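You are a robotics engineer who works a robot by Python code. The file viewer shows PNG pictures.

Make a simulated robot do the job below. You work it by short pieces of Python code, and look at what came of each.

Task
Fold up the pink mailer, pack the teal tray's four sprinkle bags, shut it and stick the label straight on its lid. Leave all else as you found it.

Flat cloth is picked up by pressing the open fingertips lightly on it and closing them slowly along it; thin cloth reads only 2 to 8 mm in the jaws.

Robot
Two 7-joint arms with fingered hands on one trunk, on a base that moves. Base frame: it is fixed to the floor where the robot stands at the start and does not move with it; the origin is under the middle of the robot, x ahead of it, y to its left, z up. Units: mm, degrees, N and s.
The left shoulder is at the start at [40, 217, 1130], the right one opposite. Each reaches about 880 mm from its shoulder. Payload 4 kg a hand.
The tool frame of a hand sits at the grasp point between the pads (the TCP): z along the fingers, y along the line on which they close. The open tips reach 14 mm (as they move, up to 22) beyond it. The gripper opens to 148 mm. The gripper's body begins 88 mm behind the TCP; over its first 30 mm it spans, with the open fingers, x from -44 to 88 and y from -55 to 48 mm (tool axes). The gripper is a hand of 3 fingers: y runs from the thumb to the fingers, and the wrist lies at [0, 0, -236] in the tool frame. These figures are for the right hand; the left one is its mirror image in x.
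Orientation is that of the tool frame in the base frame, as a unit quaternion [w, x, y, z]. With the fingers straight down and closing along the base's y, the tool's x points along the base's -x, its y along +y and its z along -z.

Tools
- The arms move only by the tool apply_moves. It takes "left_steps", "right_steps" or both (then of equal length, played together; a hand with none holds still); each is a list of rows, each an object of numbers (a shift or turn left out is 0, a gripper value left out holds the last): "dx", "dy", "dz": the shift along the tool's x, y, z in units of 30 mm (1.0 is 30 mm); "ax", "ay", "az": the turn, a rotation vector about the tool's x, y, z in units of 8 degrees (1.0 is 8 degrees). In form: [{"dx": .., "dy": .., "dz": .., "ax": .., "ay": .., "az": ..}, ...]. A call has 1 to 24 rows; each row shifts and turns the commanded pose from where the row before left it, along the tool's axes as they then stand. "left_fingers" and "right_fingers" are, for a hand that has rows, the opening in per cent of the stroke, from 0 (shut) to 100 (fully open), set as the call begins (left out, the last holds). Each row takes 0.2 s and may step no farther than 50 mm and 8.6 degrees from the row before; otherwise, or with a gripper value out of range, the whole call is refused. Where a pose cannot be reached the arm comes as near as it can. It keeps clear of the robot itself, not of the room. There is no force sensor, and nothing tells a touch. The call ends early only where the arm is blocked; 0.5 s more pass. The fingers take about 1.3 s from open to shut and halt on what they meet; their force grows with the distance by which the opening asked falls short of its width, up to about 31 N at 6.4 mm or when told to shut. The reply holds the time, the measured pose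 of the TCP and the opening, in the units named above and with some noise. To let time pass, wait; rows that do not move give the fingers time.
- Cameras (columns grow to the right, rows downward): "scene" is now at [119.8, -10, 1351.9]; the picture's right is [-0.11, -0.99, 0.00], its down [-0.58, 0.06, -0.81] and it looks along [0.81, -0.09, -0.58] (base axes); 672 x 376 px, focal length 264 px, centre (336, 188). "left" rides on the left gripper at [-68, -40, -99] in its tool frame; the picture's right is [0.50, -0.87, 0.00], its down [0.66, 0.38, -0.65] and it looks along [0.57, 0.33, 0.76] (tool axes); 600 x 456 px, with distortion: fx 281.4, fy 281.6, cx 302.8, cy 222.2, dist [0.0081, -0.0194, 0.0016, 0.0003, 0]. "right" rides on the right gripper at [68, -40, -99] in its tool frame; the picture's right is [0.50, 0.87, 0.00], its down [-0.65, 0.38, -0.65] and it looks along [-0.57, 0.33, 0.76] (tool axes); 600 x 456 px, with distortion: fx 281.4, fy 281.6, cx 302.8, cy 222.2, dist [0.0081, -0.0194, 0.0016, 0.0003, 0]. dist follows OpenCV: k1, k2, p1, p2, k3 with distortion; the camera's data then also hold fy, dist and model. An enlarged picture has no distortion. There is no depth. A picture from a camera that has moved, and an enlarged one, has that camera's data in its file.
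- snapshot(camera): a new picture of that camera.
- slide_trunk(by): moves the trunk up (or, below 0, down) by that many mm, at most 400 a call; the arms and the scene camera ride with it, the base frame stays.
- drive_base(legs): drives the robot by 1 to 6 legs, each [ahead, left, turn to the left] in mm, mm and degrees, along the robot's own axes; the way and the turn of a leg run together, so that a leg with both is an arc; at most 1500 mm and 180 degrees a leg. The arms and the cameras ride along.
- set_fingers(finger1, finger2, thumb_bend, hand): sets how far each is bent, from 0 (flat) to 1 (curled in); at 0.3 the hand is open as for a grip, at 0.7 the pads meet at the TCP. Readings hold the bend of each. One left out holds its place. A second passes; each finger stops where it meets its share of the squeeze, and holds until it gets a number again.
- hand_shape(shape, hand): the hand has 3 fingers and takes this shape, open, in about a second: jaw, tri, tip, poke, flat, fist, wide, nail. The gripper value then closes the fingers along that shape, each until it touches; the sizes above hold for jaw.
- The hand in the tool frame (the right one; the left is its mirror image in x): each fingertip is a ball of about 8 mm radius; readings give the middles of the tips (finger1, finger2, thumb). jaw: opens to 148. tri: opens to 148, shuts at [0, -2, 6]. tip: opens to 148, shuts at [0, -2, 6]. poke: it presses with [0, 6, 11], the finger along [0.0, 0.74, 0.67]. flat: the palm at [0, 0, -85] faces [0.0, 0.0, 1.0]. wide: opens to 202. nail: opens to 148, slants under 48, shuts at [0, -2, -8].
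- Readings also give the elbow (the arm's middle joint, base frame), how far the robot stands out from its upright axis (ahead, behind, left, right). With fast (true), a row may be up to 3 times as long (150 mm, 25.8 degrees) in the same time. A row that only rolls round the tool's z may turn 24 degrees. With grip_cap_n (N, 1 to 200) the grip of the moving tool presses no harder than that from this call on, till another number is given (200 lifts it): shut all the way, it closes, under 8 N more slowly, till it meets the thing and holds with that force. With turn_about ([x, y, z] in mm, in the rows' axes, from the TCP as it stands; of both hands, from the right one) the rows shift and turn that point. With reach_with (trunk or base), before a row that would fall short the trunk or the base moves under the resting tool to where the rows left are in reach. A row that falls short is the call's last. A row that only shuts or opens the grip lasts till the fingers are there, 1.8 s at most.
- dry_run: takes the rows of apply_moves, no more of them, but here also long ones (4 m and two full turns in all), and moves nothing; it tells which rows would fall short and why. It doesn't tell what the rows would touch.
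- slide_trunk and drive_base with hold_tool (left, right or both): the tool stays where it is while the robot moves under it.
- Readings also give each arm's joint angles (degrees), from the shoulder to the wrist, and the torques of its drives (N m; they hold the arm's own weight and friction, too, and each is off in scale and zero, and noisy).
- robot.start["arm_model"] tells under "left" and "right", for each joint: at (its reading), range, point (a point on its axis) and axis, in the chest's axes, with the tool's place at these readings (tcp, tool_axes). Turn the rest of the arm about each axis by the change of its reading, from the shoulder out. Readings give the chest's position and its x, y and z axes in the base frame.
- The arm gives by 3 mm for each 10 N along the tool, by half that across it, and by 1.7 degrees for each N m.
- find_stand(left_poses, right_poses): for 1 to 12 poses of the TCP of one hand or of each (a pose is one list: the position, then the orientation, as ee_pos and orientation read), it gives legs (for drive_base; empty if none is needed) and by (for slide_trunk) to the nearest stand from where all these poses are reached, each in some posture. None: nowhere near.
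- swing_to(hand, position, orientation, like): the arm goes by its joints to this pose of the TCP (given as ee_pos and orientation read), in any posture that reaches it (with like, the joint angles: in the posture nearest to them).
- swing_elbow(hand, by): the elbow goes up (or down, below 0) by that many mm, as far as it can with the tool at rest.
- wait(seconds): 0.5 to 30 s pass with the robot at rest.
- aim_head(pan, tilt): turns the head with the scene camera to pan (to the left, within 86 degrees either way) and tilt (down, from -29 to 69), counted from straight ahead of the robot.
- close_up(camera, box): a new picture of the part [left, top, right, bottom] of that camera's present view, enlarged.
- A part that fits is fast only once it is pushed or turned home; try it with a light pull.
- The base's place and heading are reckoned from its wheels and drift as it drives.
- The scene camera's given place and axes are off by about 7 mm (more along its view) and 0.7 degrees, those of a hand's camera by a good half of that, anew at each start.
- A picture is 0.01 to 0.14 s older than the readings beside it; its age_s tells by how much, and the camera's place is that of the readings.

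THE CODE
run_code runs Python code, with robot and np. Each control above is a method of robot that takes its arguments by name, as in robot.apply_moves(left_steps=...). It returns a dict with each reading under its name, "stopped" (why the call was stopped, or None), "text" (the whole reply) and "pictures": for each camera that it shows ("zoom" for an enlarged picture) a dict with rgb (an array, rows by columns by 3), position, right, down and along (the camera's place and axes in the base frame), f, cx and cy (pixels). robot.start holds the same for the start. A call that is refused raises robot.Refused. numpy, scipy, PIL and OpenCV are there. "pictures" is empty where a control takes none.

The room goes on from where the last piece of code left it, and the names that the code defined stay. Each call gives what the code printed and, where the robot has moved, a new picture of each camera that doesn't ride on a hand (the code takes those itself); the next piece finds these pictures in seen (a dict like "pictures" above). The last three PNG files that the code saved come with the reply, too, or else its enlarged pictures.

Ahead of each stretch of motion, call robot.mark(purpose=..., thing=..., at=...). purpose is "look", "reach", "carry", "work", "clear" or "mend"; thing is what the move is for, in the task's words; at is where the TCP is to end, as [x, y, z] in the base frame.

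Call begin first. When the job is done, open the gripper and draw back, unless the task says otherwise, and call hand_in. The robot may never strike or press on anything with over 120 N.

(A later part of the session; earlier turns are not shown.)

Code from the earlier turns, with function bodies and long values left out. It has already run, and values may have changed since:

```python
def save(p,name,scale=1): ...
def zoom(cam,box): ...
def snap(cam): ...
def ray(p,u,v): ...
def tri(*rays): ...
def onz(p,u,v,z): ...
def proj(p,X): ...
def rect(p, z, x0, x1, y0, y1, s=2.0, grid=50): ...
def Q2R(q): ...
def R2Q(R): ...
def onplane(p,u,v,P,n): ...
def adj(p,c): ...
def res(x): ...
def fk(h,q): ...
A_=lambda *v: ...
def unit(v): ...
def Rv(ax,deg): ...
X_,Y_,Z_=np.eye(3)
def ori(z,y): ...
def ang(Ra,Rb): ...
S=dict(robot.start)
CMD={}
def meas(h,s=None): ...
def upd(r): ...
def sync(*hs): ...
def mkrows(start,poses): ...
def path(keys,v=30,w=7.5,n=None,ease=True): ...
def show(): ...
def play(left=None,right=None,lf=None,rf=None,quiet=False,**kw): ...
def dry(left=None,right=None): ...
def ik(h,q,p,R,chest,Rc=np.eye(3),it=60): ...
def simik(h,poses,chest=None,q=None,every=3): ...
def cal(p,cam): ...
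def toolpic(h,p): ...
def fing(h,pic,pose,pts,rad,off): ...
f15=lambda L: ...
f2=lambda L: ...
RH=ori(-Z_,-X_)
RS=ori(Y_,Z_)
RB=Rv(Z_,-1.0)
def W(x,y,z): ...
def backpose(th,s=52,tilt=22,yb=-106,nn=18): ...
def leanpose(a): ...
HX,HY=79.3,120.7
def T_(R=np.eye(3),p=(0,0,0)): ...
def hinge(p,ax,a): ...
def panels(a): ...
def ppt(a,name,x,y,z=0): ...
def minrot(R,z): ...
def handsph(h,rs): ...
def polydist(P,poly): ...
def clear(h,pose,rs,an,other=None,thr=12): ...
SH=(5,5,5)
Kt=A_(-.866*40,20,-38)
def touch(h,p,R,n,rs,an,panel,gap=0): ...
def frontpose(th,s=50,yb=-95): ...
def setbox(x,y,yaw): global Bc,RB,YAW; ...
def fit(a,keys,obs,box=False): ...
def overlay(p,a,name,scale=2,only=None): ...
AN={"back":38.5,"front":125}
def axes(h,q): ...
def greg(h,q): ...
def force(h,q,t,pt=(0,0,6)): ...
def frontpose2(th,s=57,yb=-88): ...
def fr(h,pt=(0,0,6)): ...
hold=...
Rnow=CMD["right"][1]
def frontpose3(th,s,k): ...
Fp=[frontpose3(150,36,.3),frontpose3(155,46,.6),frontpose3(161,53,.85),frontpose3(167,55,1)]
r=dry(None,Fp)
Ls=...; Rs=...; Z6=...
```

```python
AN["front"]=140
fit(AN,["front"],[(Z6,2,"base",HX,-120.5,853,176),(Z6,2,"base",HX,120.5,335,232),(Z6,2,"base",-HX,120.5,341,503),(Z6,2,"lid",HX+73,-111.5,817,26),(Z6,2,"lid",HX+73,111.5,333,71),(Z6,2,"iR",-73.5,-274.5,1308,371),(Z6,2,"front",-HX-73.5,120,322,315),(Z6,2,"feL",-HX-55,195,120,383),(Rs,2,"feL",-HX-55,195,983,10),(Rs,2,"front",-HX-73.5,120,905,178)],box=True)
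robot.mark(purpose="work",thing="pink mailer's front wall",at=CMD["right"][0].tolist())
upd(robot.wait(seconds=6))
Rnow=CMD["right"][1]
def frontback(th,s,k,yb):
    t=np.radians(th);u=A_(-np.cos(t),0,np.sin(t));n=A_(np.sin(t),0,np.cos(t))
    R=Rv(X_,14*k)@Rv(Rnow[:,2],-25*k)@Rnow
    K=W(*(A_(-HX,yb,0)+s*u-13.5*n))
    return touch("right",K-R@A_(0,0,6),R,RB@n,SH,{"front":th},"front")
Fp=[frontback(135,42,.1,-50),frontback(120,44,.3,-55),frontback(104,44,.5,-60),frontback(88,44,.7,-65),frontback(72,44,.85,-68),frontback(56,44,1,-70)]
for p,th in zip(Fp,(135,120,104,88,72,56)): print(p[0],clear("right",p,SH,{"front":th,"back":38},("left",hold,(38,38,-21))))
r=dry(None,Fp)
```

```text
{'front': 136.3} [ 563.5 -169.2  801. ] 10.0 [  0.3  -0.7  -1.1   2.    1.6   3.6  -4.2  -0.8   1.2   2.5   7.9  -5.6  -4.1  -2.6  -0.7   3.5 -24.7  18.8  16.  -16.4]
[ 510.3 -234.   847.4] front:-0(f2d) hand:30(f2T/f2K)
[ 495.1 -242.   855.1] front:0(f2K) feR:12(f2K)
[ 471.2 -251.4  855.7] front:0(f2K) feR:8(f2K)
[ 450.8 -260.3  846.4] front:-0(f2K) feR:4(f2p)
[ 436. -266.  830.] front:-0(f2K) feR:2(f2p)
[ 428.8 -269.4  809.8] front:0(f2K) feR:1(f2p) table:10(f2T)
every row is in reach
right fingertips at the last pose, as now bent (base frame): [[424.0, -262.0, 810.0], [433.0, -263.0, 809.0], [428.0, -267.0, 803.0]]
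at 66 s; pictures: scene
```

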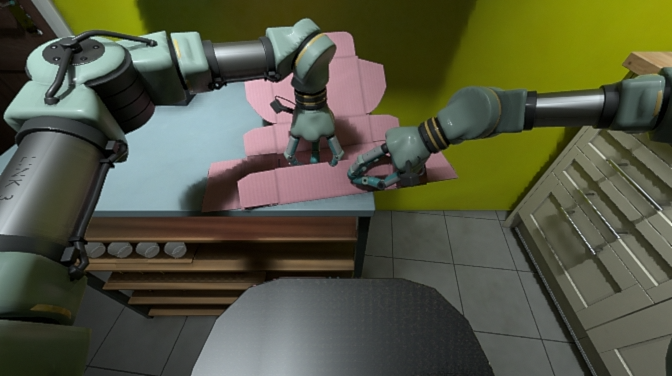

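```python
robot.mark(purpose="clear",thing="pink mailer's front wall",at=Fp[4][0].tolist())
play(right=Fp[:5])
AN["front"]=75
Z6=cal(zoom("scene",[215,130,465,230]),"scene");overlay(Z6,AN,"a.png");Rs=snap("right");overlay(Rs,AN,"c.png");Ls=snap("left");overlay(Ls,AN,"b.png")
```

```text
left at [ 578.8 -134.1  816. ] err [4.2 1.5 7.5] rot err 0.5 open 24.8 q [ 100.   16.  -99.   82. -112.  103.   33.]
right at [ 435.6 -268.6  830.2] err [-0.4 -2.6  0.2] rot err 0.4 open 0.2 q [  93.   60. -108.  125.  -55.   28.  132.]
at 68 s; pictures: scene, a.png, c.png, b.png
```

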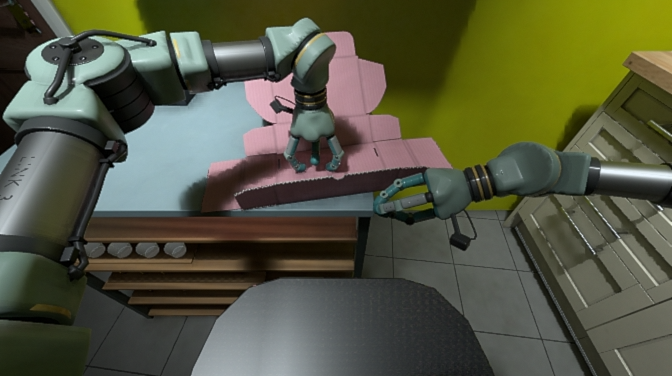

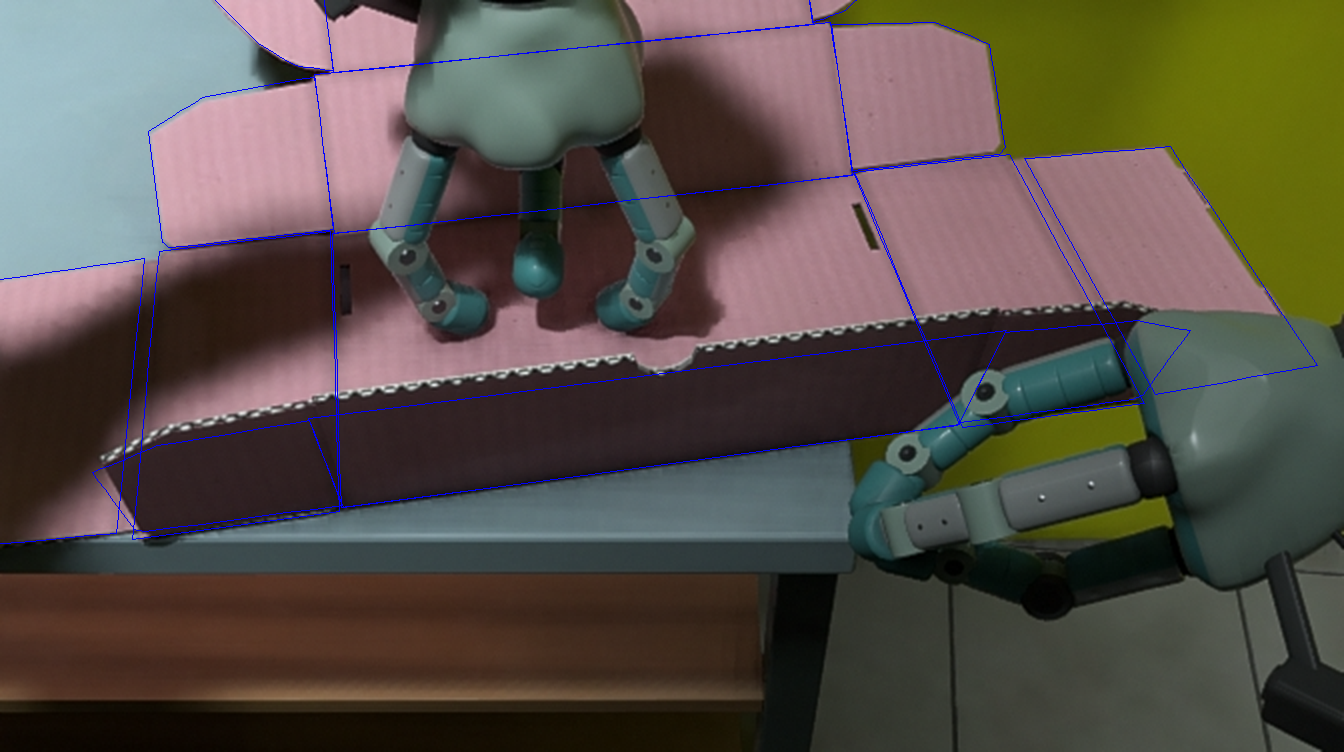

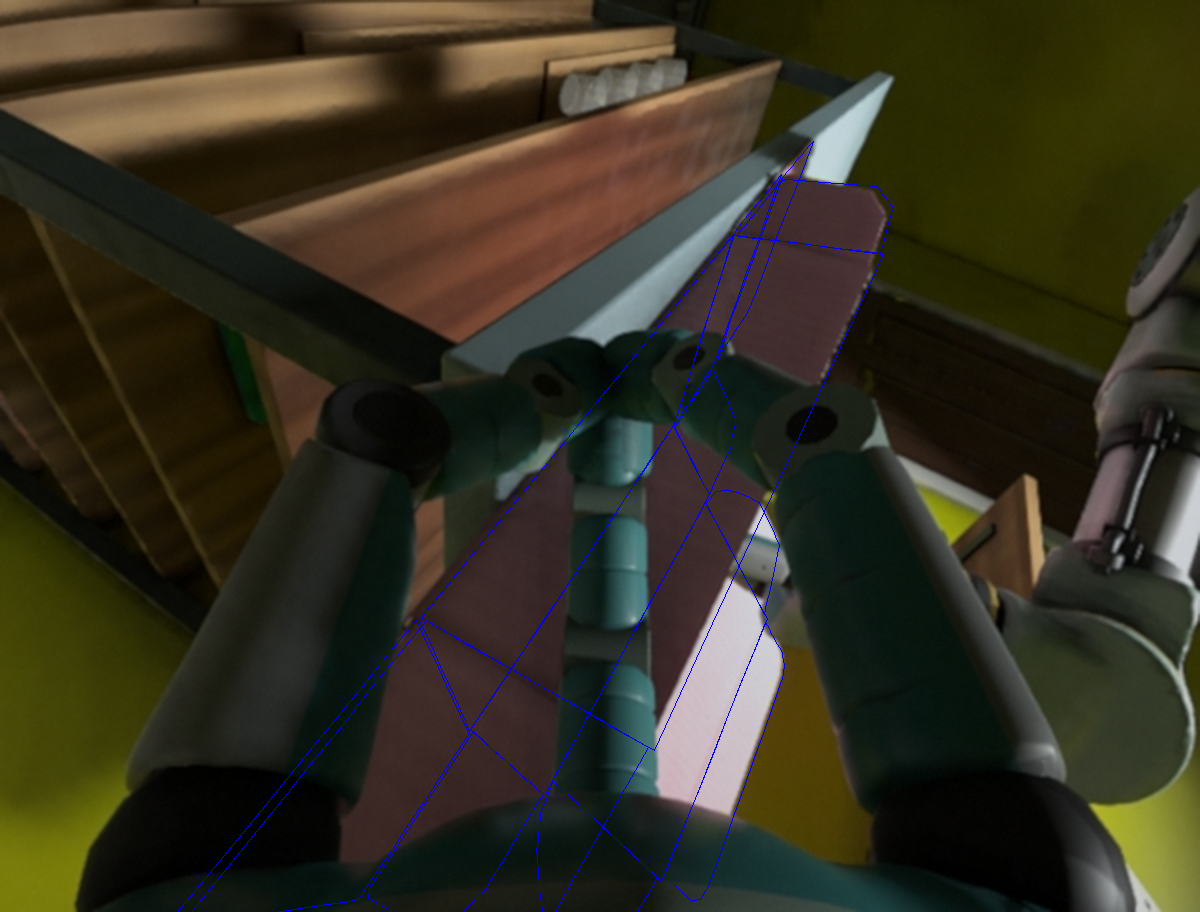

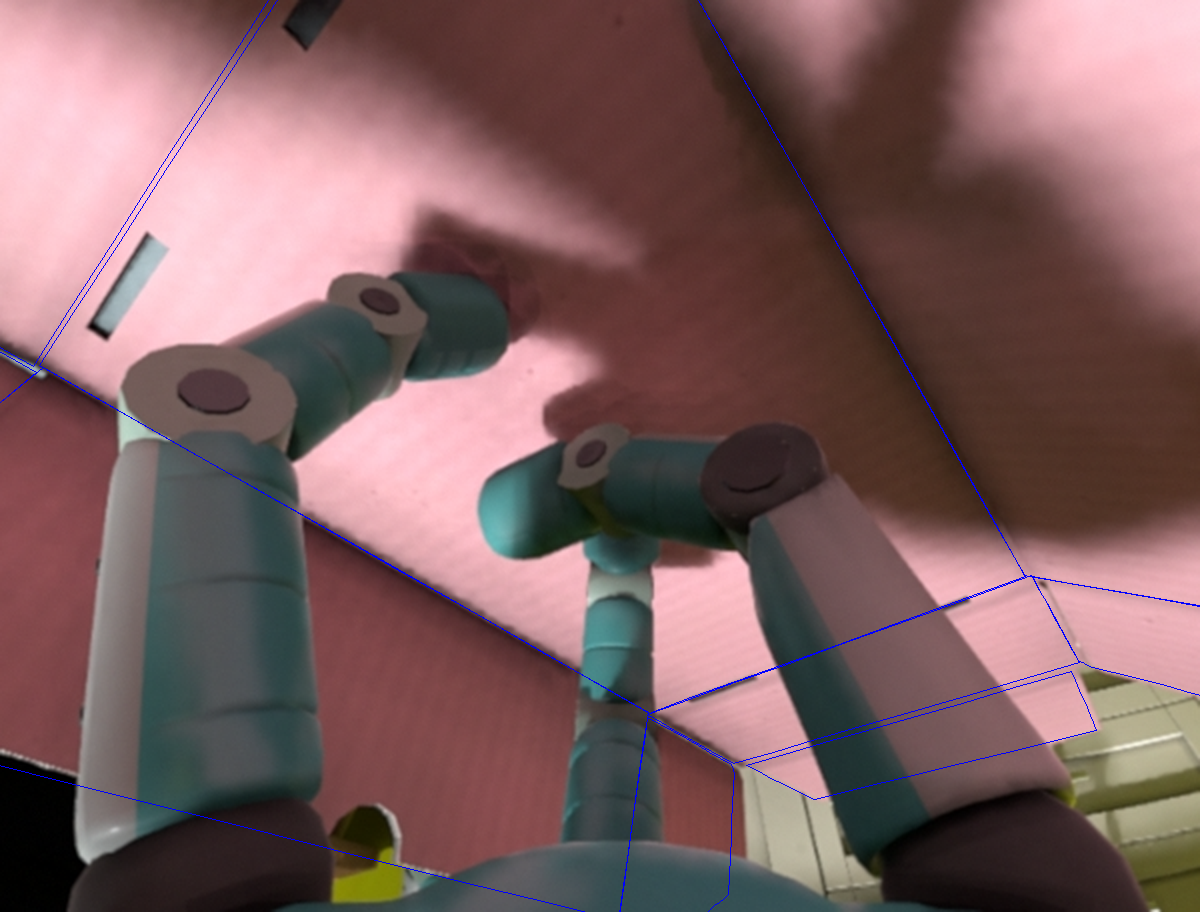

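```python
fit(AN,["front"],[(Z6,2,"front",-HX-73.5,120,312,398),(Z6,2,"front",-HX-73.5,-120,997,308),(Z6,2,"feL",-HX-55,195,101,459)])
print(clear("right",meas("right"),SH,AN))
AN.update(back=42,lid=-5)
def lidpose(b,s=135,yb=None,gap=0,dl=None):
    m=np.clip((b-53)/57,0,1);d=57*m*(s-73)/s-5*(1-m) if dl is None else dl
    a=b+d;t=np.radians(a);n=A_(-np.sin(t),0,np.cos(t));an={"back":b,"lid":d}
    yb=np.interp(b,[42,90],[-92,-40]) if yb is None else yb
    roll=np.interp(a,[37,166],[110,205])
    z=unit(Y_+0.07*n+A_(0,0,-0.1))
    R=RB@ori(z,Rv(Y_,-roll)@Z_)
    K=ppt(an,"lid",HX+s,yb,-13.5)
    return touch("right",K-R@Kt,R,RB@n,SH,an,"lid",gap),an
RW=RB@Rv(X_,-15)@ori(-Z_,-Y_)
print(RW[:,2])
tipc=A_(0,27,7)
wing=(W(0,222,10.5)-RW@tipc,RW)
for b in range(42,146,12):
    p,an=lidpose(b);an["front"]=80
    print(b,round(an["lid"]),p[0],clear("right",p,SH,an,("left",wing,(54,54,-21))),"|",clear("left",wing,(54,54,-21),an))
yawR=18;Rc=Rv(Z_,yawR);ch=A_(142,-170,1009)
def simik2(h,poses,q,chest,Rc,every=3):
    for i,(p,R) in enumerate(poses):
        q,e,a_,pts=ik(h,q,p,R,chest,Rc)
        if i%every==0 or i==len(poses)-1 or e>2: print(i,p.round(0),q.round(0),"e %.0f %.0f"%(e,a_),"elbow",pts[3].round(0),"wrist",pts[5].round(0))
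    return q
p0=lidpose(42,gap=8)[0]
pre=(p0[0]-RB@A_(0,165,0),p0[1])
q=simik2("right",path([CMD["right"],(W(-60,-240,130),Rv(Y_,-20)@RB@RS),(W(100,-235,120),Rv(Y_,-80)@RB@RS),pre,p0])+[lidpose(b)[0] for b in range(42,146,6)],S["right_joint angles"],ch,Rc)
simik2("left",path([CMD["left"],wing]),S["left_joint angles"],ch,Rc,5);
```

```text
{'front': 81.6} [ 563.5 -169.2  801. ] 10.0 [-4.6 -1.   2.7  2.3 -8.3 -2.9]
front:11(f2K) feR:12(f2K)
[ 0.  -0.3 -1. ]
42 -5 [ 789.7 -184.   849. ] lid:0(f2K) dR:2(palm) table:-1(cam) | iL:0(f1T) table:2(f1T)
54 -4 [ 772.4 -173.3  875.9] lid:-0(f2K) dR:4(palm) | iL:0(f1T) table:2(f1T)
66 2 [ 745.7 -164.   905.6] lid:-0(f2K) dR:6(palm) | iL:0(f1T) table:2(f1T)
78 9 [ 712.2 -155.8  927.4] lid:-0(f2K) dR:8(palm) | iL:0(f1T) table:2(f1T)
90 15 [ 674.3 -148.5  939.9] lid:0(f2K) dR:11(palm) | iL:0(f1T) table:2(f1T)
102 22 [ 637.  -154.2  942.2] lid:0(f2K) | iL:0(f1T) table:2(f1T)
114 26 [ 603.5 -159.5  935.3] lid:0(f2K) | iL:0(f1T) table:2(f1T)
126 26 [ 577.5 -163.7  922.8] lid:0(f2K) | iL:0(f1T) table:2(f1T)
138 26 [ 554.9 -167.4  905.4] lid:0(f2K) | iL:0(f1T) table:2(f1T)
0 [ 443. -282.  841.] [ 106.  108. -122.  144.  -71.   38.  133.] e 50 6 elbow [ 278. -728.  970.] wrist [ 454. -514.  935.]
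3 [ 486. -368.  898.] [ 121.  116. -119.  129.  -53.   73.   87.] e 0 0 elbow [ 244. -722.  926.] wrist [ 491. -596.  959.]
6 [ 534. -414.  930.] [ 129.  108. -127.  108.  -44.   91.   52.] e 0 0 elbow [ 296. -721.  939.] wrist [ 565. -647.  952.]
9 [ 587. -412.  930.] [ 131.   97. -135.   98.  -38.   92.   23.] e 0 0 elbow [ 350. -714.  977.] wrist [ 620. -644.  955.]
12 [ 644. -399.  927.] [ 127.   87. -138.   90.  -29.   88.   -4.] e 0 0 elbow [ 399. -697. 1017.] wrist [ 665. -631.  962.]
15 [ 706. -382.  920.] [ 118.   76. -138.   79.  -19.   87.  -32.] e 0 0 elbow [ 452. -664. 1042.] wrist [ 714. -615.  960.]
18 [ 795. -364.  866.] [  85.   47. -133.   25.  -19.  134.  -82.] e 0 0 elbow [ 570. -525.  967.] wrist [ 827. -596.  885.]
19 [ 816. -355.  849.] [  77.   42. -113.   12.  -34.  140.  -87.] e 12 4 elbow [ 578. -491.  932.] wrist [ 835. -583.  871.]
20 [ 823. -344.  843.] [ 75.  42. -98.  15. -43. 134. -86.] e 20 6 elbow [ 578. -490.  933.] wrist [ 839. -569.  869.]
21 [ 823. -328.  843.] [ 74.  40. -85.  13. -54. 134. -85.] e 17 5 elbow [ 582. -480.  930.] wrist [ 843. -555.  869.]
22 [ 822. -304.  843.] [ 73.  38. -76.  12. -63. 134. -84.] e 12 4 elbow [ 585. -465.  927.] wrist [ 849. -533.  864.]
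23 [ 818. -275.  843.] [ 72.  35. -71.  13. -66. 131. -81.] e 8 2 elbow [ 588. -451.  924.] wrist [ 855. -505.  861.]
24 [ 812. -241.  843.] [ 72.  31. -70.  11. -68. 132. -82.] e 1 0 elbow [ 593. -425.  921.] wrist [ 860. -471.  854.]
25 [ 801. -203.  843.] [ 74.  23. -75.   2. -70. 141. -90.] e 11 4 elbow [ 599. -371.  924.] wrist [ 865. -418.  852.]
26 [ 794. -183.  843.] [ 74.  20. -77.   2. -70. 142. -91.] e 21 8 elbow [ 598. -353.  923.] wrist [ 866. -387.  851.]
27 [ 790. -184.  849.] [ 75.  19. -80.   2. -70. 146. -94.] e 26 10 elbow [ 599. -349.  925.] wrist [ 868. -379.  856.]
28 [ 782. -179.  863.] [  76.   18.  -84.    2.  -71.  152. -103.] e 36 14 elbow [ 599. -337.  929.] wrist [ 870. -358.  867.]
29 [ 772. -173.  876.] [  77.   16.  -89.    2.  -75.  161. -114.] e 45 19 elbow [ 598. -325.  933.] wrist [ 872. -337.  876.]
30 [ 760. -168.  892.] [  78.   15.  -95.    2.  -74.  164. -124.] e 41 20 elbow [ 599. -320.  936.] wrist [ 873. -329.  885.]
31 [ 746. -164.  906.] [  79.   15.  -98.    2.  -74.  164. -132.] e 41 21 elbow [ 599. -319.  941.] wrist [ 875. -326.  895.]
32 [ 730. -160.  918.] [  80.   15. -101.    2.  -74.  164. -141.] e 50 21 elbow [ 600. -318.  945.] wrist [ 877. -324.  905.]
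33 [ 712. -156.  927.] [  81.   15. -104.    2.  -74.  164. -150.] e 66 22 elbow [ 601. -319.  947.] wrist [ 878. -325.  912.]
34 [ 694. -152.  935.] [  82.   15. -108.    2.  -74.  164. -159.] e 85 24 elbow [ 601. -321.  949.] wrist [ 879. -327.  918.]
35 [ 674. -148.  940.] [  82.   16. -111.    2.  -74.  164. -169.] e 108 26 elbow [ 602. -324.  951.] wrist [ 880. -332.  922.]
36 [ 656. -151.  942.] [  83.   17. -111.    2.  -76.  164. -172.] e 127 25 elbow [ 604. -333.  957.] wrist [ 882. -347.  933.]
39 [ 604. -160.  935.] [ 122.   58. -143.  112.   14.   49. -142.] e 0 0 elbow [ 516. -592. 1101.] wrist [ 654. -387.  971.]
42 [ 566. -166.  915.] [ 119.   64. -141.  121.   13.   40. -154.] e 0 0 elbow [ 500. -617. 1078.] wrist [ 612. -394.  953.]
44 [ 547. -169.  894.] [ 114.   67. -138.  125.   12.   35. -161.] e 0 0 elbow [ 494. -628. 1058.] wrist [ 590. -397.  933.]
0 [ 573. -128.  809.] [  99.   -0.  -95.   91. -112.  102.   44.] e 0 0 elbow [ 461.  129. 1065.] wrist [ 574. -126. 1044.]
5 [553. -52. 810.] [  95.   15.  -90.  101. -113.  103.   75.] e 0 0 elbow [ 430.  219. 1041.] wrist [ 563.  -27. 1044.]
10 [534.  24. 811.] [  90.   30.  -84.  109. -114.  103.  103.] e 0 0 elbow [ 374.  299. 1013.] wrist [ 536.   72. 1041.]
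14 [520.  77. 811.] [  86.   40.  -79.  113. -115.  103.  122.] e 0 0 elbow [325. 342. 995.] wrist [ 509.  137. 1039.]
at 68 s; pictures: none, as the robot has not moved
```

```python
AN["front"]=81
Rr_=CMD["right"][1]
bz=ori(unit(A_(0,1,0.2)),Z_)
Rp=path([CMD["right"],(A_(408,-300,795),Rv(Y_,-15)@minrot(Rr_,unit(A_(.1,1,-.1)))),(A_(425,-310,750),Rv(Y_,25)@bz),(A_(520,-305,752),bz),(A_(580,-300,756),bz)],v=35,w=8)
print(len(Rp))
for p in Rp: print(p[0],clear("right",p,SH,AN,thr=15))
pl0=CMD["left"][0]
Lp=[(A_(575,-136,816),RH),(A_(572,-138,822),RH)]+path([(A_(572,-138,822),RH),(A_(520,-146,822),RH),(A_(457,-148,822),RH)],n=len(Rp)-2)
print([tuple(p[0].round(0)) for p in Lp])
r=dry(Lp,Rp)
```

```text
13
[ 429.3 -272.3  825.7] 
[ 418.1 -283.9  816.5] 
[ 410.8 -293.3  806.5] 
[ 408.  -299.7  795.7] 
[ 409.4 -304.   781.5] 
[ 413.8 -307.5  764.7] 
[ 420.4 -309.6  752.3] 
[ 430.8 -309.9  750. ] 
[ 457.7 -308.6  750.5] 
[ 493.8 -306.6  751.3] 
[ 528.2 -304.4  752.3] 
[ 562.3 -301.6  754.6] 
[ 580. -300.  756.] 
[(np.float64(575.0), np.float64(-136.0), np.float64(816.0)), (np.float64(572.0), np.float64(-138.0), np.float64(822.0)), (np.float64(566.0), np.float64(-139.0), np.float64(822.0)), (np.float64(555.0), np.float64(-141.0), np.float64(822.0)), (np.float64(543.0), np.float64(-143.0), np.float64(822.0)), (np.float64(532.0), np.float64(-145.0), np.float64(822.0)), (np.float64(521.0), np.float64(-146.0), np.float64(822.0)), (np.float64(509.0), np.float64(-147.0), np.float64(822.0)), (np.float64(498.0), np.float64(-147.0), np.float64(822.0)), (np.float64(486.0), np.float64(-148.0), np.float64(822.0)), (np.float64(474.0), np.float64(-148.0), np.float64(822.0)), (np.float64(463.0), np.float64(-148.0), np.float64(822.0)), (np.float64(457.0), np.float64(-148.0), np.float64(822.0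))]
every row is in reach
left fingertips at the last pose, as now bent (base frame): [[443.0, -117.0, 817.0], [447.0, -177.0, 816.0], [437.0, -147.0, 842.0]]
right fingertips at the last pose, as now bent (base frame): [[574.0, -294.0, 760.0], [584.0, -294.0, 760.0], [580.0, -294.0, 752.0]]
at 68 s; pictures: scene
```

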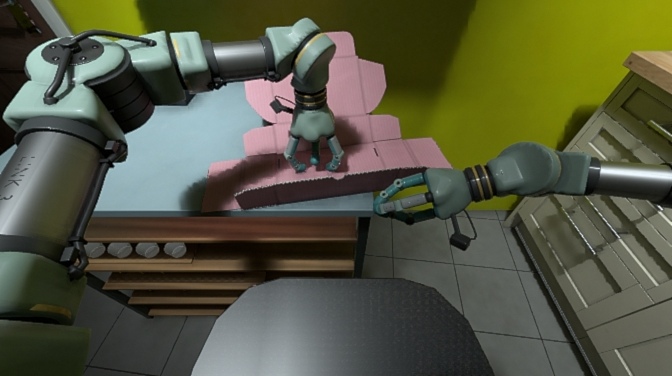

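```python
Lp=[(A_(575,-136,817),RH),(A_(572,-138,825),RH)]+path([(A_(572,-138,825),RH),(A_(520,-150,825),RH),(A_(457,-152,825),RH)],n=len(Rp)-1)
robot.mark(purpose="carry",thing="pink mailer",at=[457,-152,825])
play(Lp,Rp)
Z6=cal(zoom("scene",[190,100,490,270]),"scene");setbox(503,-172,0);overlay(Z6,AN,"a.png")
```

```text
left at [ 459.  -152.   824.7] err [ 2.  -0.  -0.3] rot err 0.4 open 26.0 q [ 101.   20.  -94.  110. -113.  104.   57.]
right at [ 580.4 -301.   755.1] err [ 0.4 -1.  -0.9] rot err 0.4 open 0.2 q [ 50.  34. -68.  55. -35.  91.  39.]
at 72 s; pictures: scene, a.png
```

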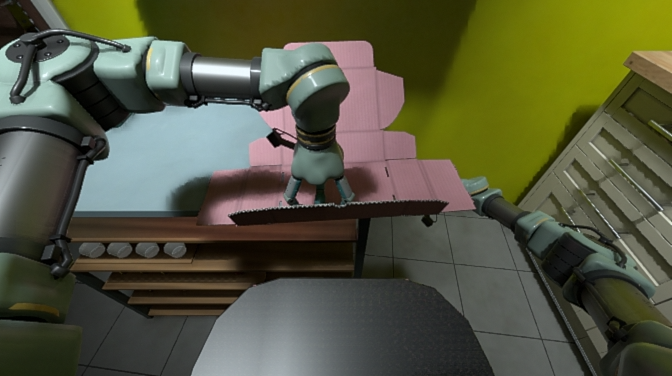

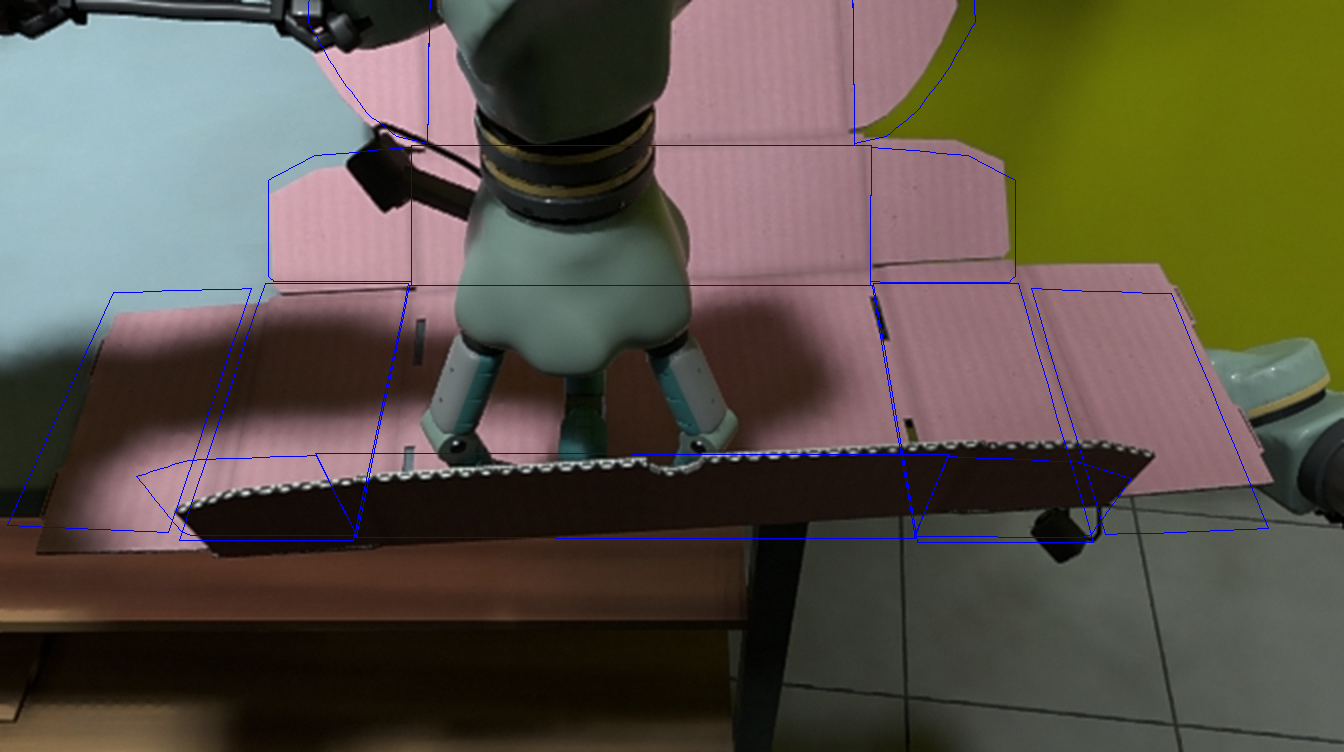

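```python
fit(AN,["front"],[(Z6,2,"base",HX,-120.5,874,269),(Z6,2,"base",HX,120.5,414,291),(Z6,2,"lid",HX+73,-111.5,851,131),(Z6,2,"iR",-73.5,-274.5,1271,484),(Z6,2,"iR",73.5,-274.5,1160,265),(Z6,2,"iL",-73.5,274.5,38,550),(Z6,2,"iL",73.5,274.5,113,314),(Z6,2,"feL",-HX-55,195,178,509),(Z6,2,"feR",-HX-55,-195,1153,451)],box=True)
def lidpose(b,gap=0,dl=None,s=None,yb=None):
    s=np.interp(b,[42,60,95],[54,80,135]) if s is None else s
    m=np.clip((b-53)/57,0,1);d=57*m*max(s-73,0)/s-5*(1-m) if dl is None else dl
    a=b+(d if s>73 else 0);t=np.radians(a);n=A_(-np.sin(t),0,np.cos(t));an={"back":b,"lid":d}
    yb=np.interp(b,[42,55,95],[-100,-92,-45]) if yb is None else yb
    tl=np.radians(np.interp(b,[42,120,145],[22,25,32]))
    R=RB@ori(np.cos(tl)*Y_+np.sin(tl)*n,Rv(Y_,-a)@Z_)
    pn="lid" if s>73 else "back"
    K=ppt(an,pn,HX+s,yb,-16)
    return touch("right",K,R,RB@n,SH,an,pn,gap),an
RW=RB@Rv(X_,-12)@ori(-Z_,-Y_)
tipc=A_(0,19.5,7)
wing=(W(15,222,10.5)-RW@tipc,RW)
LH=(38,38,-21)
for b in range(42,146,12):
    p,an=lidpose(b);an["front"]=80
    print(b,round(an["lid"]),p[0],clear("right",p,SH,an,("left",wing,LH)),"|",clear("left",wing,LH,an))
ch=A_(106,-190,1009)
p0=lidpose(42,gap=6)[0]
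q=simik("right",path([CMD["right"],p0])+[lidpose(b)[0] for b in range(42,146,6)],ch)
hov=(wing[0]+A_(0,0,14),RW)
Lp=path([CMD["left"],(A_(490,-120,835),Rv(Z_,15)@RH),(A_(500,-40,840),Rv(Z_,70)@RH),hov],w=8)
for p in Lp: print(p[0],clear("left",p,LH,AN))
```

```text
{'front': 74.8} [ 509.1 -180.9  801. ] 4.2 [-0.  -2.1  2.1 -1.7 -1.  -1.2  8.2 -3.6  2.9 -4.8 -7.8  1.8  0.1 -2.2 -8.7 -2.7  5.7  0. ]
42 -5 [ 647.6 -271.1  823.6] back:0(f2d) lid:1(f2m) beR:0(f1K) dR:-1(f2K) oR:10(f1K) table:7(thm) | iL:0(f1T) table:2(f1T)
54 -5 [ 651.3 -263.5  848.1] back:-0(f1d) lid:-1(f2d) beR:1(f1K) dR:-2(f2K) | iL:0(f1T) table:2(f1T)
66 -1 [ 646.9 -250.2  874.7] back:0(f1d) lid:0(f1d) beR:0(f1K) dR:1(f2K) | iL:0(f1T) table:2(f1T)
78 5 [ 630.  -237.3  905.4] back:1(f1K) lid:-0(f2d) beR:6(f1K) dR:2(f2K) | iL:0(f1T) table:2(f1T)
90 14 [ 596.2 -225.6  930.9] back:12(f1K) lid:-0(f2d) dR:9(f2p) | iL:0(f1T) table:2(f1T)
102 22 [ 556.8 -222.6  933.9] lid:-0(f2d) | iL:0(f1T) table:2(f1T)
114 26 [ 525.8 -224.9  921.2] lid:-0(f2d) | iL:0(f1T) table:2(f1T)
126 26 [ 502.2 -226.6  904.7] lid:0(f2d) | iL:0(f1T) table:2(f1T)
138 26 [ 482.7 -228.   883.9] lid:0(f1T) | iL:0(f1T) table:2(f1T)
0 [ 586. -298.  761.] [ 43.  42. -66.  74. -32.  81.  39.] e 0 0 elbow [ 351. -631.  809.] wrist [ 592. -528.  711.]
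3 [ 622. -283.  793.] [ 52.  31. -65.  54. -43. 104.  14.] e 0 0 elbow [ 407. -570.  817.] wrist [ 664. -506.  728.]
6 [ 652. -271.  819.] [ 63.  16. -72.  21. -62. 140. -24.] e 0 0 elbow [ 467. -478.  858.] wrist [ 726. -485.  754.]
9 [ 651. -263.  848.] [ 66.  17. -70.  27. -62. 136. -29.] e 0 0 elbow [ 473. -487.  876.] wrist [ 740. -475.  795.]
12 [ 640. -244.  890.] [ 69.  21. -66.  42. -62. 123. -31.] e 0 0 elbow [ 474. -511.  896.] wrist [ 745. -453.  864.]
15 [ 596. -226.  931.] [ 69.  29. -59.  69. -64. 104. -33.] e 0 0 elbow [ 459. -560.  909.] wrist [ 704. -434.  954.]
18 [ 540. -224.  928.] [ 66.  37. -54.  94. -70.  88. -38.] e 0 0 elbow [ 429. -607.  903.] wrist [ 627. -432.  995.]
21 [ 502. -227.  905.] [ 63.  43. -53. 109. -76.  79. -42.] e 0 0 elbow [ 404. -636.  897.] wrist [ 567. -433.  998.]
24 [ 475. -229.  872.] [ 61.  47. -55. 123. -88.  72. -43.] e 0 0 elbow [ 385. -657.  898.] wrist [ 510. -427.  994.]
[ 467.4 -143.5  828.1] base:10(f1T) table:12(f2T)
[ 485.8 -127.2  833.6] 
[ 491.4 -113.6  835.7] 
[ 493.5 -102.6  836.9] 
[495.1 -93.1 837.9] 
[496.2 -84.3 838.7] 
[497.  -75.2 839.3] 
[497.9 -64.9 839.7] 
[498.9 -52.6 839.9] 
[500.3 -37.2 840. ] 
[501.9 -15.2 838.3] 
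[503.7  13.1 834.9] 
[505.5  45.3 830.6] 
[506.5  62.  828.3]
at 72 s; pictures: none, as the robot has not moved
```

```python
robot.mark(purpose="reach",thing="pink mailer's left wing",at=wing[0].tolist())
play(Lp,quiet=True)
r=upd(robot.drive_base(legs=[[82,-5,0]],hold_tool="both"));print(S["robot x, y, heading"]);show()
Z6=cal(zoom("scene",[150,100,520,300]),"scene");AN.update(front=80,back=42,lid=-5);overlay(Z6,AN,"a.png")
overlay(snap("left"),AN,"b.png")
```

```text
[110.2, -194.5, -0.1]
left at [503.7  64.  829.2] err [-2.8  2.   0.9] rot err 0.5 open 26.4 q [  90.   64.  -80.  125. -113.  106.  122.]
right at [ 578.5 -300.   756.4] err [-1.5  0.   0.4] rot err 0.3 open 0.2 q [ 40.  45. -65.  81. -29.  75.  43.]
at 78 s; pictures: scene, a.png, b.png
```

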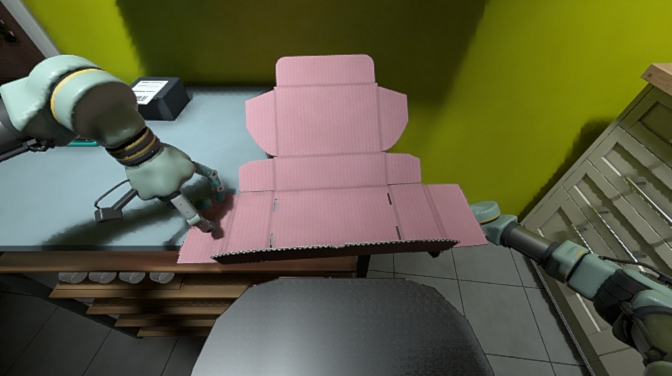

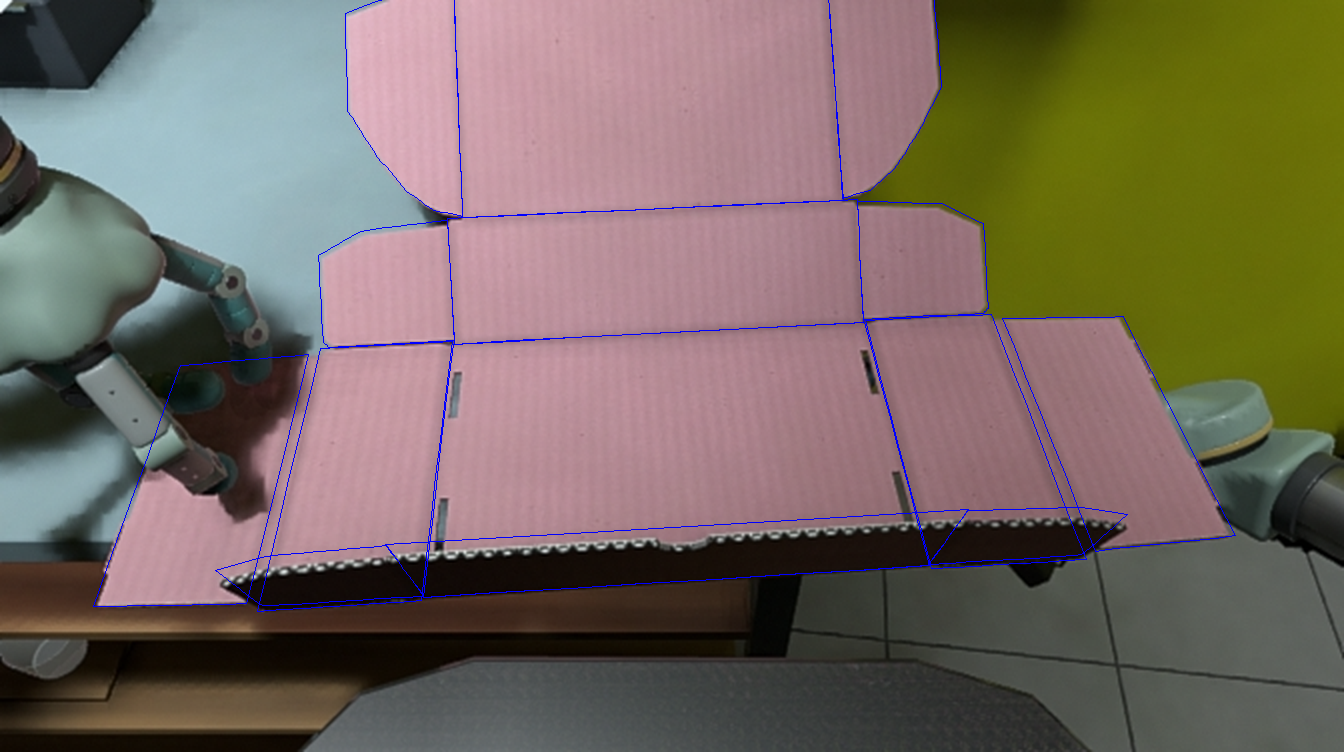

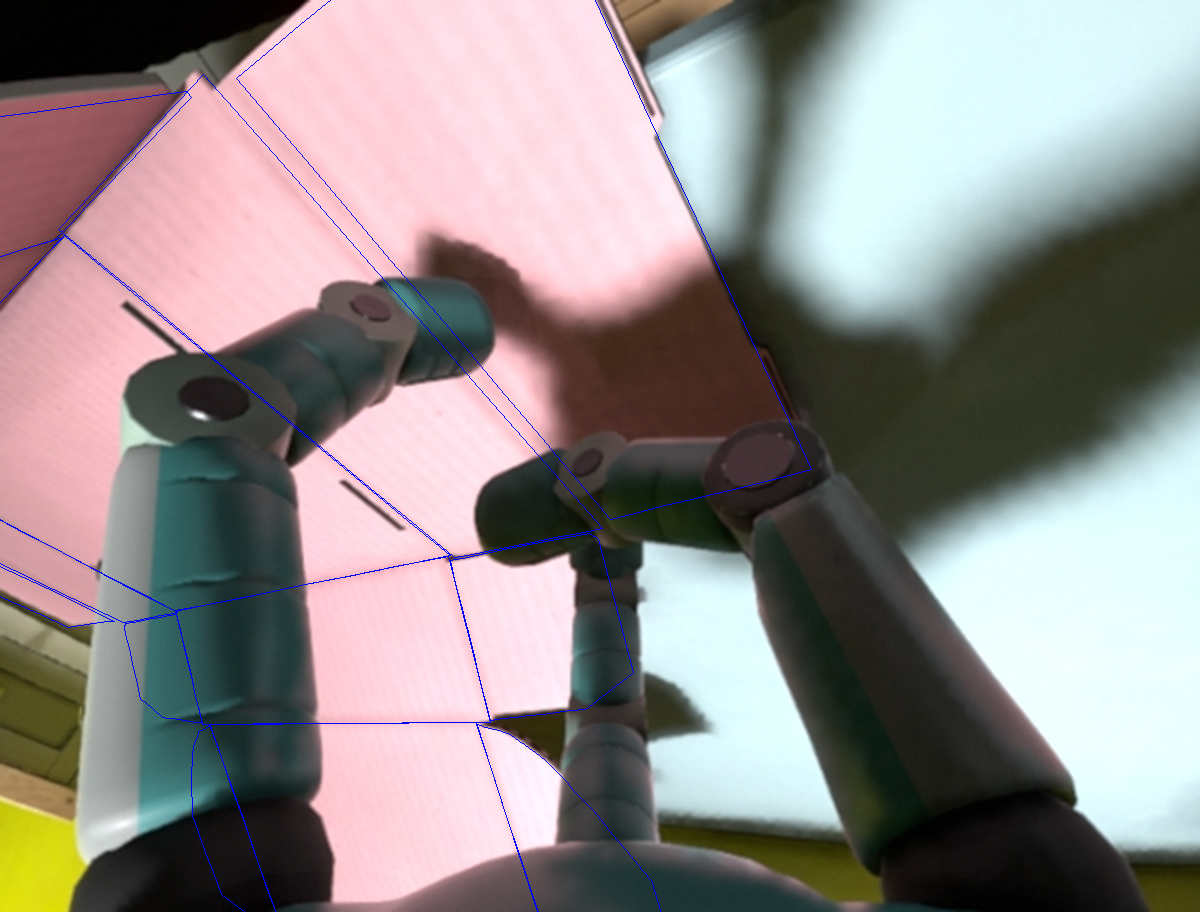

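```python
AN["front"]=77
wp=(wing[0]-A_(0,0,10),RW)
p0=lidpose(42,gap=5)[0]
Rp=path([CMD["right"],(A_(628,-292,785),ori(A_(-.1,1,.25),Rv(Y_,-22)@Z_)),p0],v=30)
for p in Rp: print(p[0],clear("right",p,SH,AN))
bs=list(np.arange(44,100,5.))+[104,109]
Bp=[lidpose(b)[0] for b in bs]
r=dry([wp],Rp+Bp+[lidpose(b)[0] for b in (120,130,140,146)])
if "every row" in r["text"]:
    robot.mark(purpose="reach",thing="pink mailer's back wall",at=p0[0].tolist())
    play(path([CMD["left"],wp],n=4),Rp);print(fr("left",(0,19,6)),S["left_fingertips"])
    robot.mark(purpose="work",thing="pink mailer's back wall",at=Bp[-1][0].tolist())
    play(right=Bp);print(fr("left",(0,19,6)),fr("right"))
    AN.update(lidpose(109)[1])
    Z6=cal(zoom("scene",[150,60,520,300]),"scene");overlay(Z6,AN,"a.png");Ls=snap("left");overlay(Ls,AN,"b.png")
```

```text
[ 589.8 -299.5  760.4] 
[ 607.7 -297.3  769.8] iR:6(palm)
[ 622.2 -293.9  779.8] base:10(f1d) back:10(f1d) beR:10(f1d) oR:9(f1d) iR:7(palm)
[ 633.  -289.8  790.3] base:11(f1m) back:10(f1d) beR:6(f1K) oR:4(f1K)
[ 642.  -283.5  801.7] back:9(f1m) beR:3(f1K) oR:2(f1K) table:8(thT)
[ 648.7 -275.4  813.7] back:7(f1d) lid:11(f2m) beR:5(f1K) dR:9(f2K) oR:9(f1K) table:4(thd)
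[ 650.9 -270.9  819.9] back:5(f2d) lid:6(f2d) beR:5(f1K) dR:4(f2K) table:4(thd)
every row is in reach
left fingertips at the last pose, as now bent (base frame): [[475.0, 43.0, 804.0], [540.0, 46.0, 802.0], [505.0, 48.0, 831.0]]
right fingertips at the last pose, as now bent (base frame): [[475.0, -225.0, 862.0], [465.0, -226.0, 863.0], [469.0, -222.0, 870.0]]
left at [505.8  66.4 814.3] err [-0.7  4.4 10. ] rot err 0.9 open 27.6 q [  87.   65.  -80.  126. -114.  103.  123.]
right at [ 649.1 -271.4  821.2] err [-1.8 -0.5  1.3] rot err 0.4 open 0.2 q [ 59.  22. -66.  39. -55. 123. -10.]
[  0.7  -0.2 -21.1] [[-30.5, 19.8, 4.9], [32.4, 21.0, 6.6], [-0.1, 21.0, -24.0]]
Traceback (most recent call last):
  File "code48", line 14, in <module>
    play(right=Bp);print(fr("left",(0,19,6)),fr("right"))
    ~~~~^^^^^^^^^^
  File "code12", line 59, in play
    r=upd(robot.apply_moves(**a))
          ~~~~~~~~~~~~~~~~~^^^^^
Refused: row 10 steps farther than a row can; nothing moved
at 80 s; pictures: scene
```

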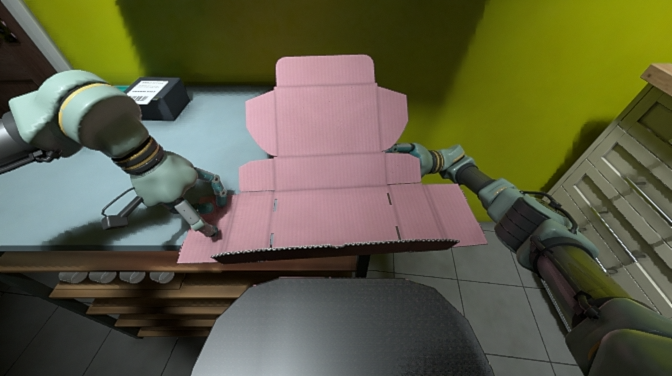

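```python
def fine(start,poses):
    out=[];a=start
    for b in poses:
        m=int(max(1,np.ceil(np.linalg.norm(b[0]-a[0])/48),np.ceil(ang(a[1],b[1])/8.45)))
        out+=path([a,b],n=m,ease=False) if m>1 else [b];a=b
    return out
_play=play
def play(left=None,right=None,**kw):
    return _play(fine(CMD["left"],left) if left else None,fine(CMD["right"],right) if right else None,**kw)
Bp=[lidpose(b)[0] for b in np.linspace(45,109,16)]
play(right=Bp);print(fr("left",(0,19,6)),fr("right"))
AN.update(lidpose(109)[1])
Z6=cal(zoom("scene",[150,60,520,300]),"scene");overlay(Z6,AN,"a.png");Ls=snap("left");overlay(Ls,AN,"b.png")
```

```text
left at [505.6  66.2 814.3] err [-0.9  4.2 10. ] rot err 0.9 open 27.4 q [  87.   65.  -80.  125. -114.  103.  123.]
right at [ 535.7 -226.3  928. ] err [-1.3 -2.3  1.3] rot err 0.2 open 0.2 q [ 64.  38. -52. 100. -70.  85. -35.]
[  0.8  -0.2 -20.9] [ 1.4 -0.4 -0.3]
at 85 s; pictures: scene, a.png, b.png
```

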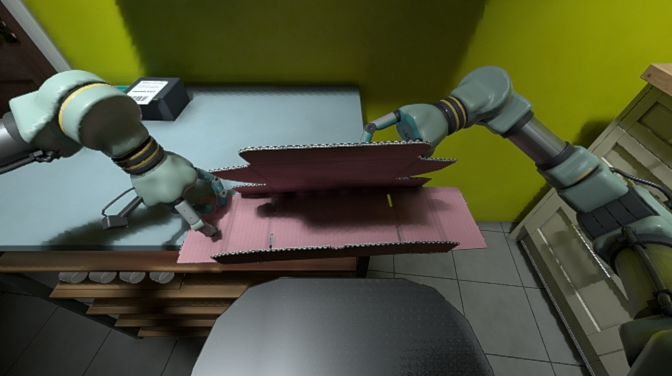

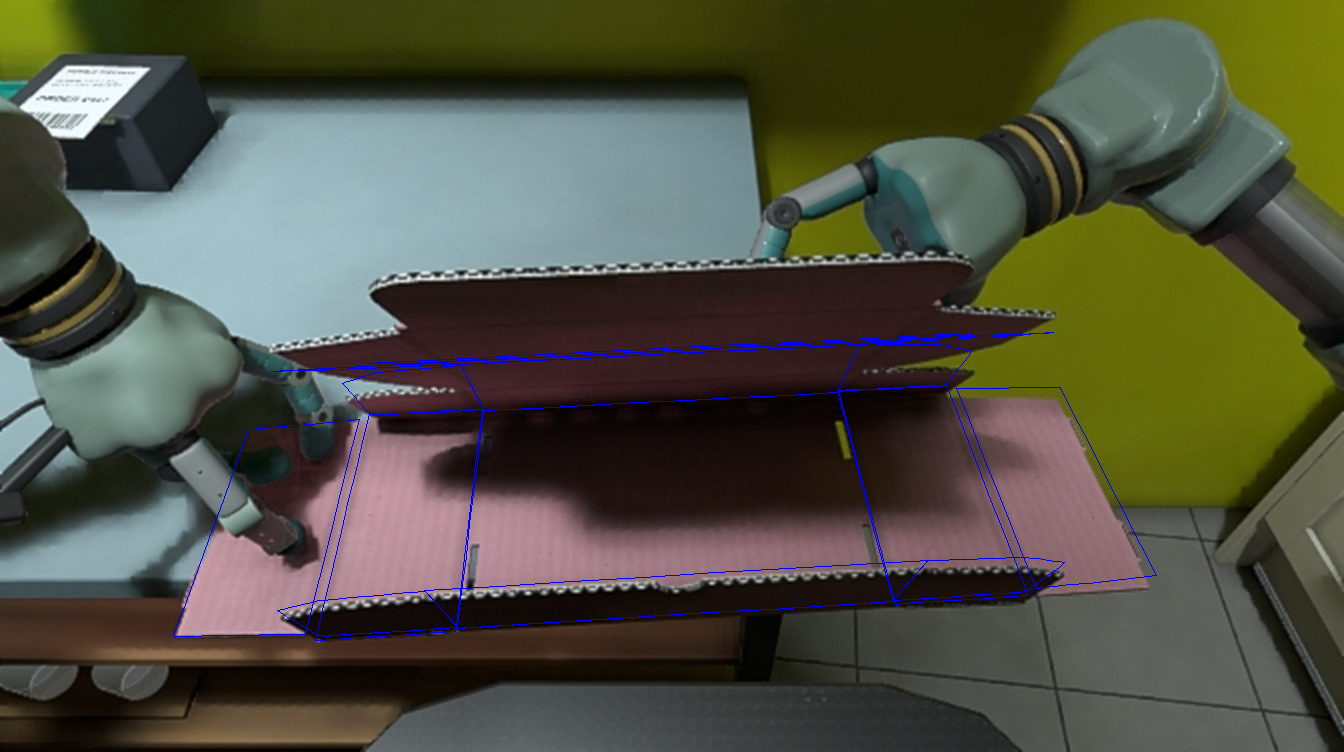

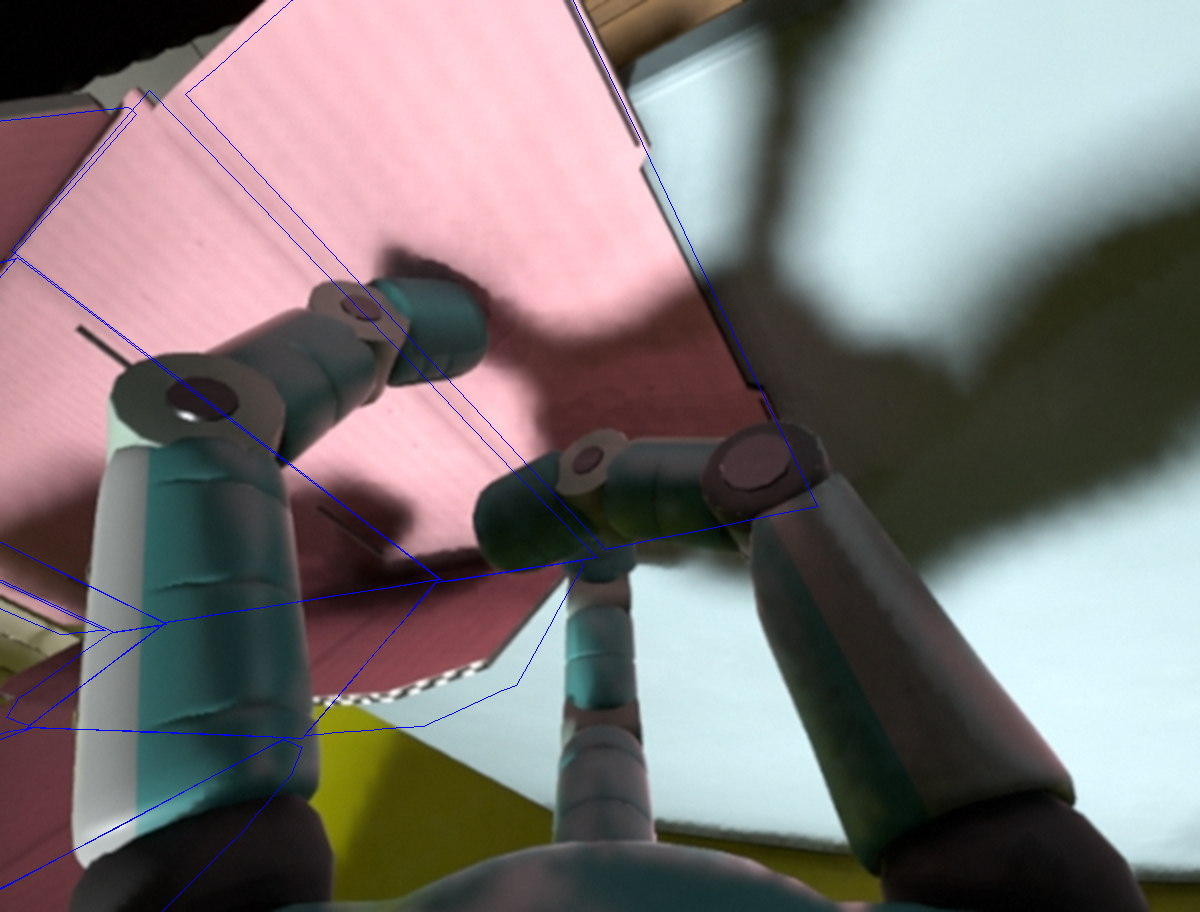

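```python
AN.update(back=120,lid=3)
fit(AN,["back","lid"],[(Z6,2,"beL",HX+55,195,347,399),(Z6,2,"beR",HX+55,-195,974,372),(Z6,2,"dL",HX+198,175.5,272,350),(Z6,2,"dR",HX+198,-175.5,1055,317),(Z6,2,"tuck",HX+295,0,675,268),(Ls,2,"beL",HX+55,195,487,660)])
bs=np.linspace(AN["back"]+5,146,6)
Bp=[lidpose(b,dl=AN["lid"]+1)[0] for b in bs]
for b,p in zip(bs,Bp): print(p[0],clear("right",p,SH,dict(AN,back=b)),"|",clear("left",meas("left"),LH,dict(AN,back=b)))
robot.mark(purpose="work",thing="pink mailer's back wall",at=Bp[-1][0].tolist())
play(right=Bp);print(fr("left",(0,19,6)),fr("right"))
AN.update(back=146)
Z6=cal(zoom("scene",[150,100,520,340]),"scene");overlay(Z6,AN,"a.png");Ls=snap("left");overlay(Ls,AN,"b.png")
```

```text
{'back': 120.4, 'lid': 4.0} [ 509.1 -180.9  801. ] 4.2 [-5.2  1.2  0.8 -4.1 -5.2  1.6  0.8 -3.7  1.4  0.7 12.  -6.8]
[ 522.7 -225.1  919.2] lid:-1(f2d) | iL:-0(f1T) table:2(f1T)
[ 514.3 -225.7  913.9] lid:-1(f2d) | iL:-0(f1T) table:2(f1T)
[ 506.5 -226.3  908.1] lid:-1(f2T) | iL:-0(f1T) table:2(f1T)
[ 499.1 -226.8  901.8] lid:-1(f2T) | iL:-0(f1T) table:2(f1T)
[ 492.2 -227.3  895. ] lid:-1(f2T) | iL:-0(f1T) table:2(f1T)
[ 485.7 -227.8  887.6] lid:-1(f2T) | iL:-0(f1T) table:2(f1T)
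left at [505.6  66.3 814.2] err [-0.9  4.3  9.9] rot err 0.8 open 27.4 q [  87.   65.  -80.  125. -114.  103.  123.]
right at [ 484.2 -227.   888.9] err [-1.5  0.8  1.3] rot err 0.5 open 0.2 q [ 63.  43. -55. 115. -79.  80. -38.]
[  0.9   0.4 -20.5] [-1.4 -0.6 -3.7]
at 87 s; pictures: scene, a.png, b.png
```

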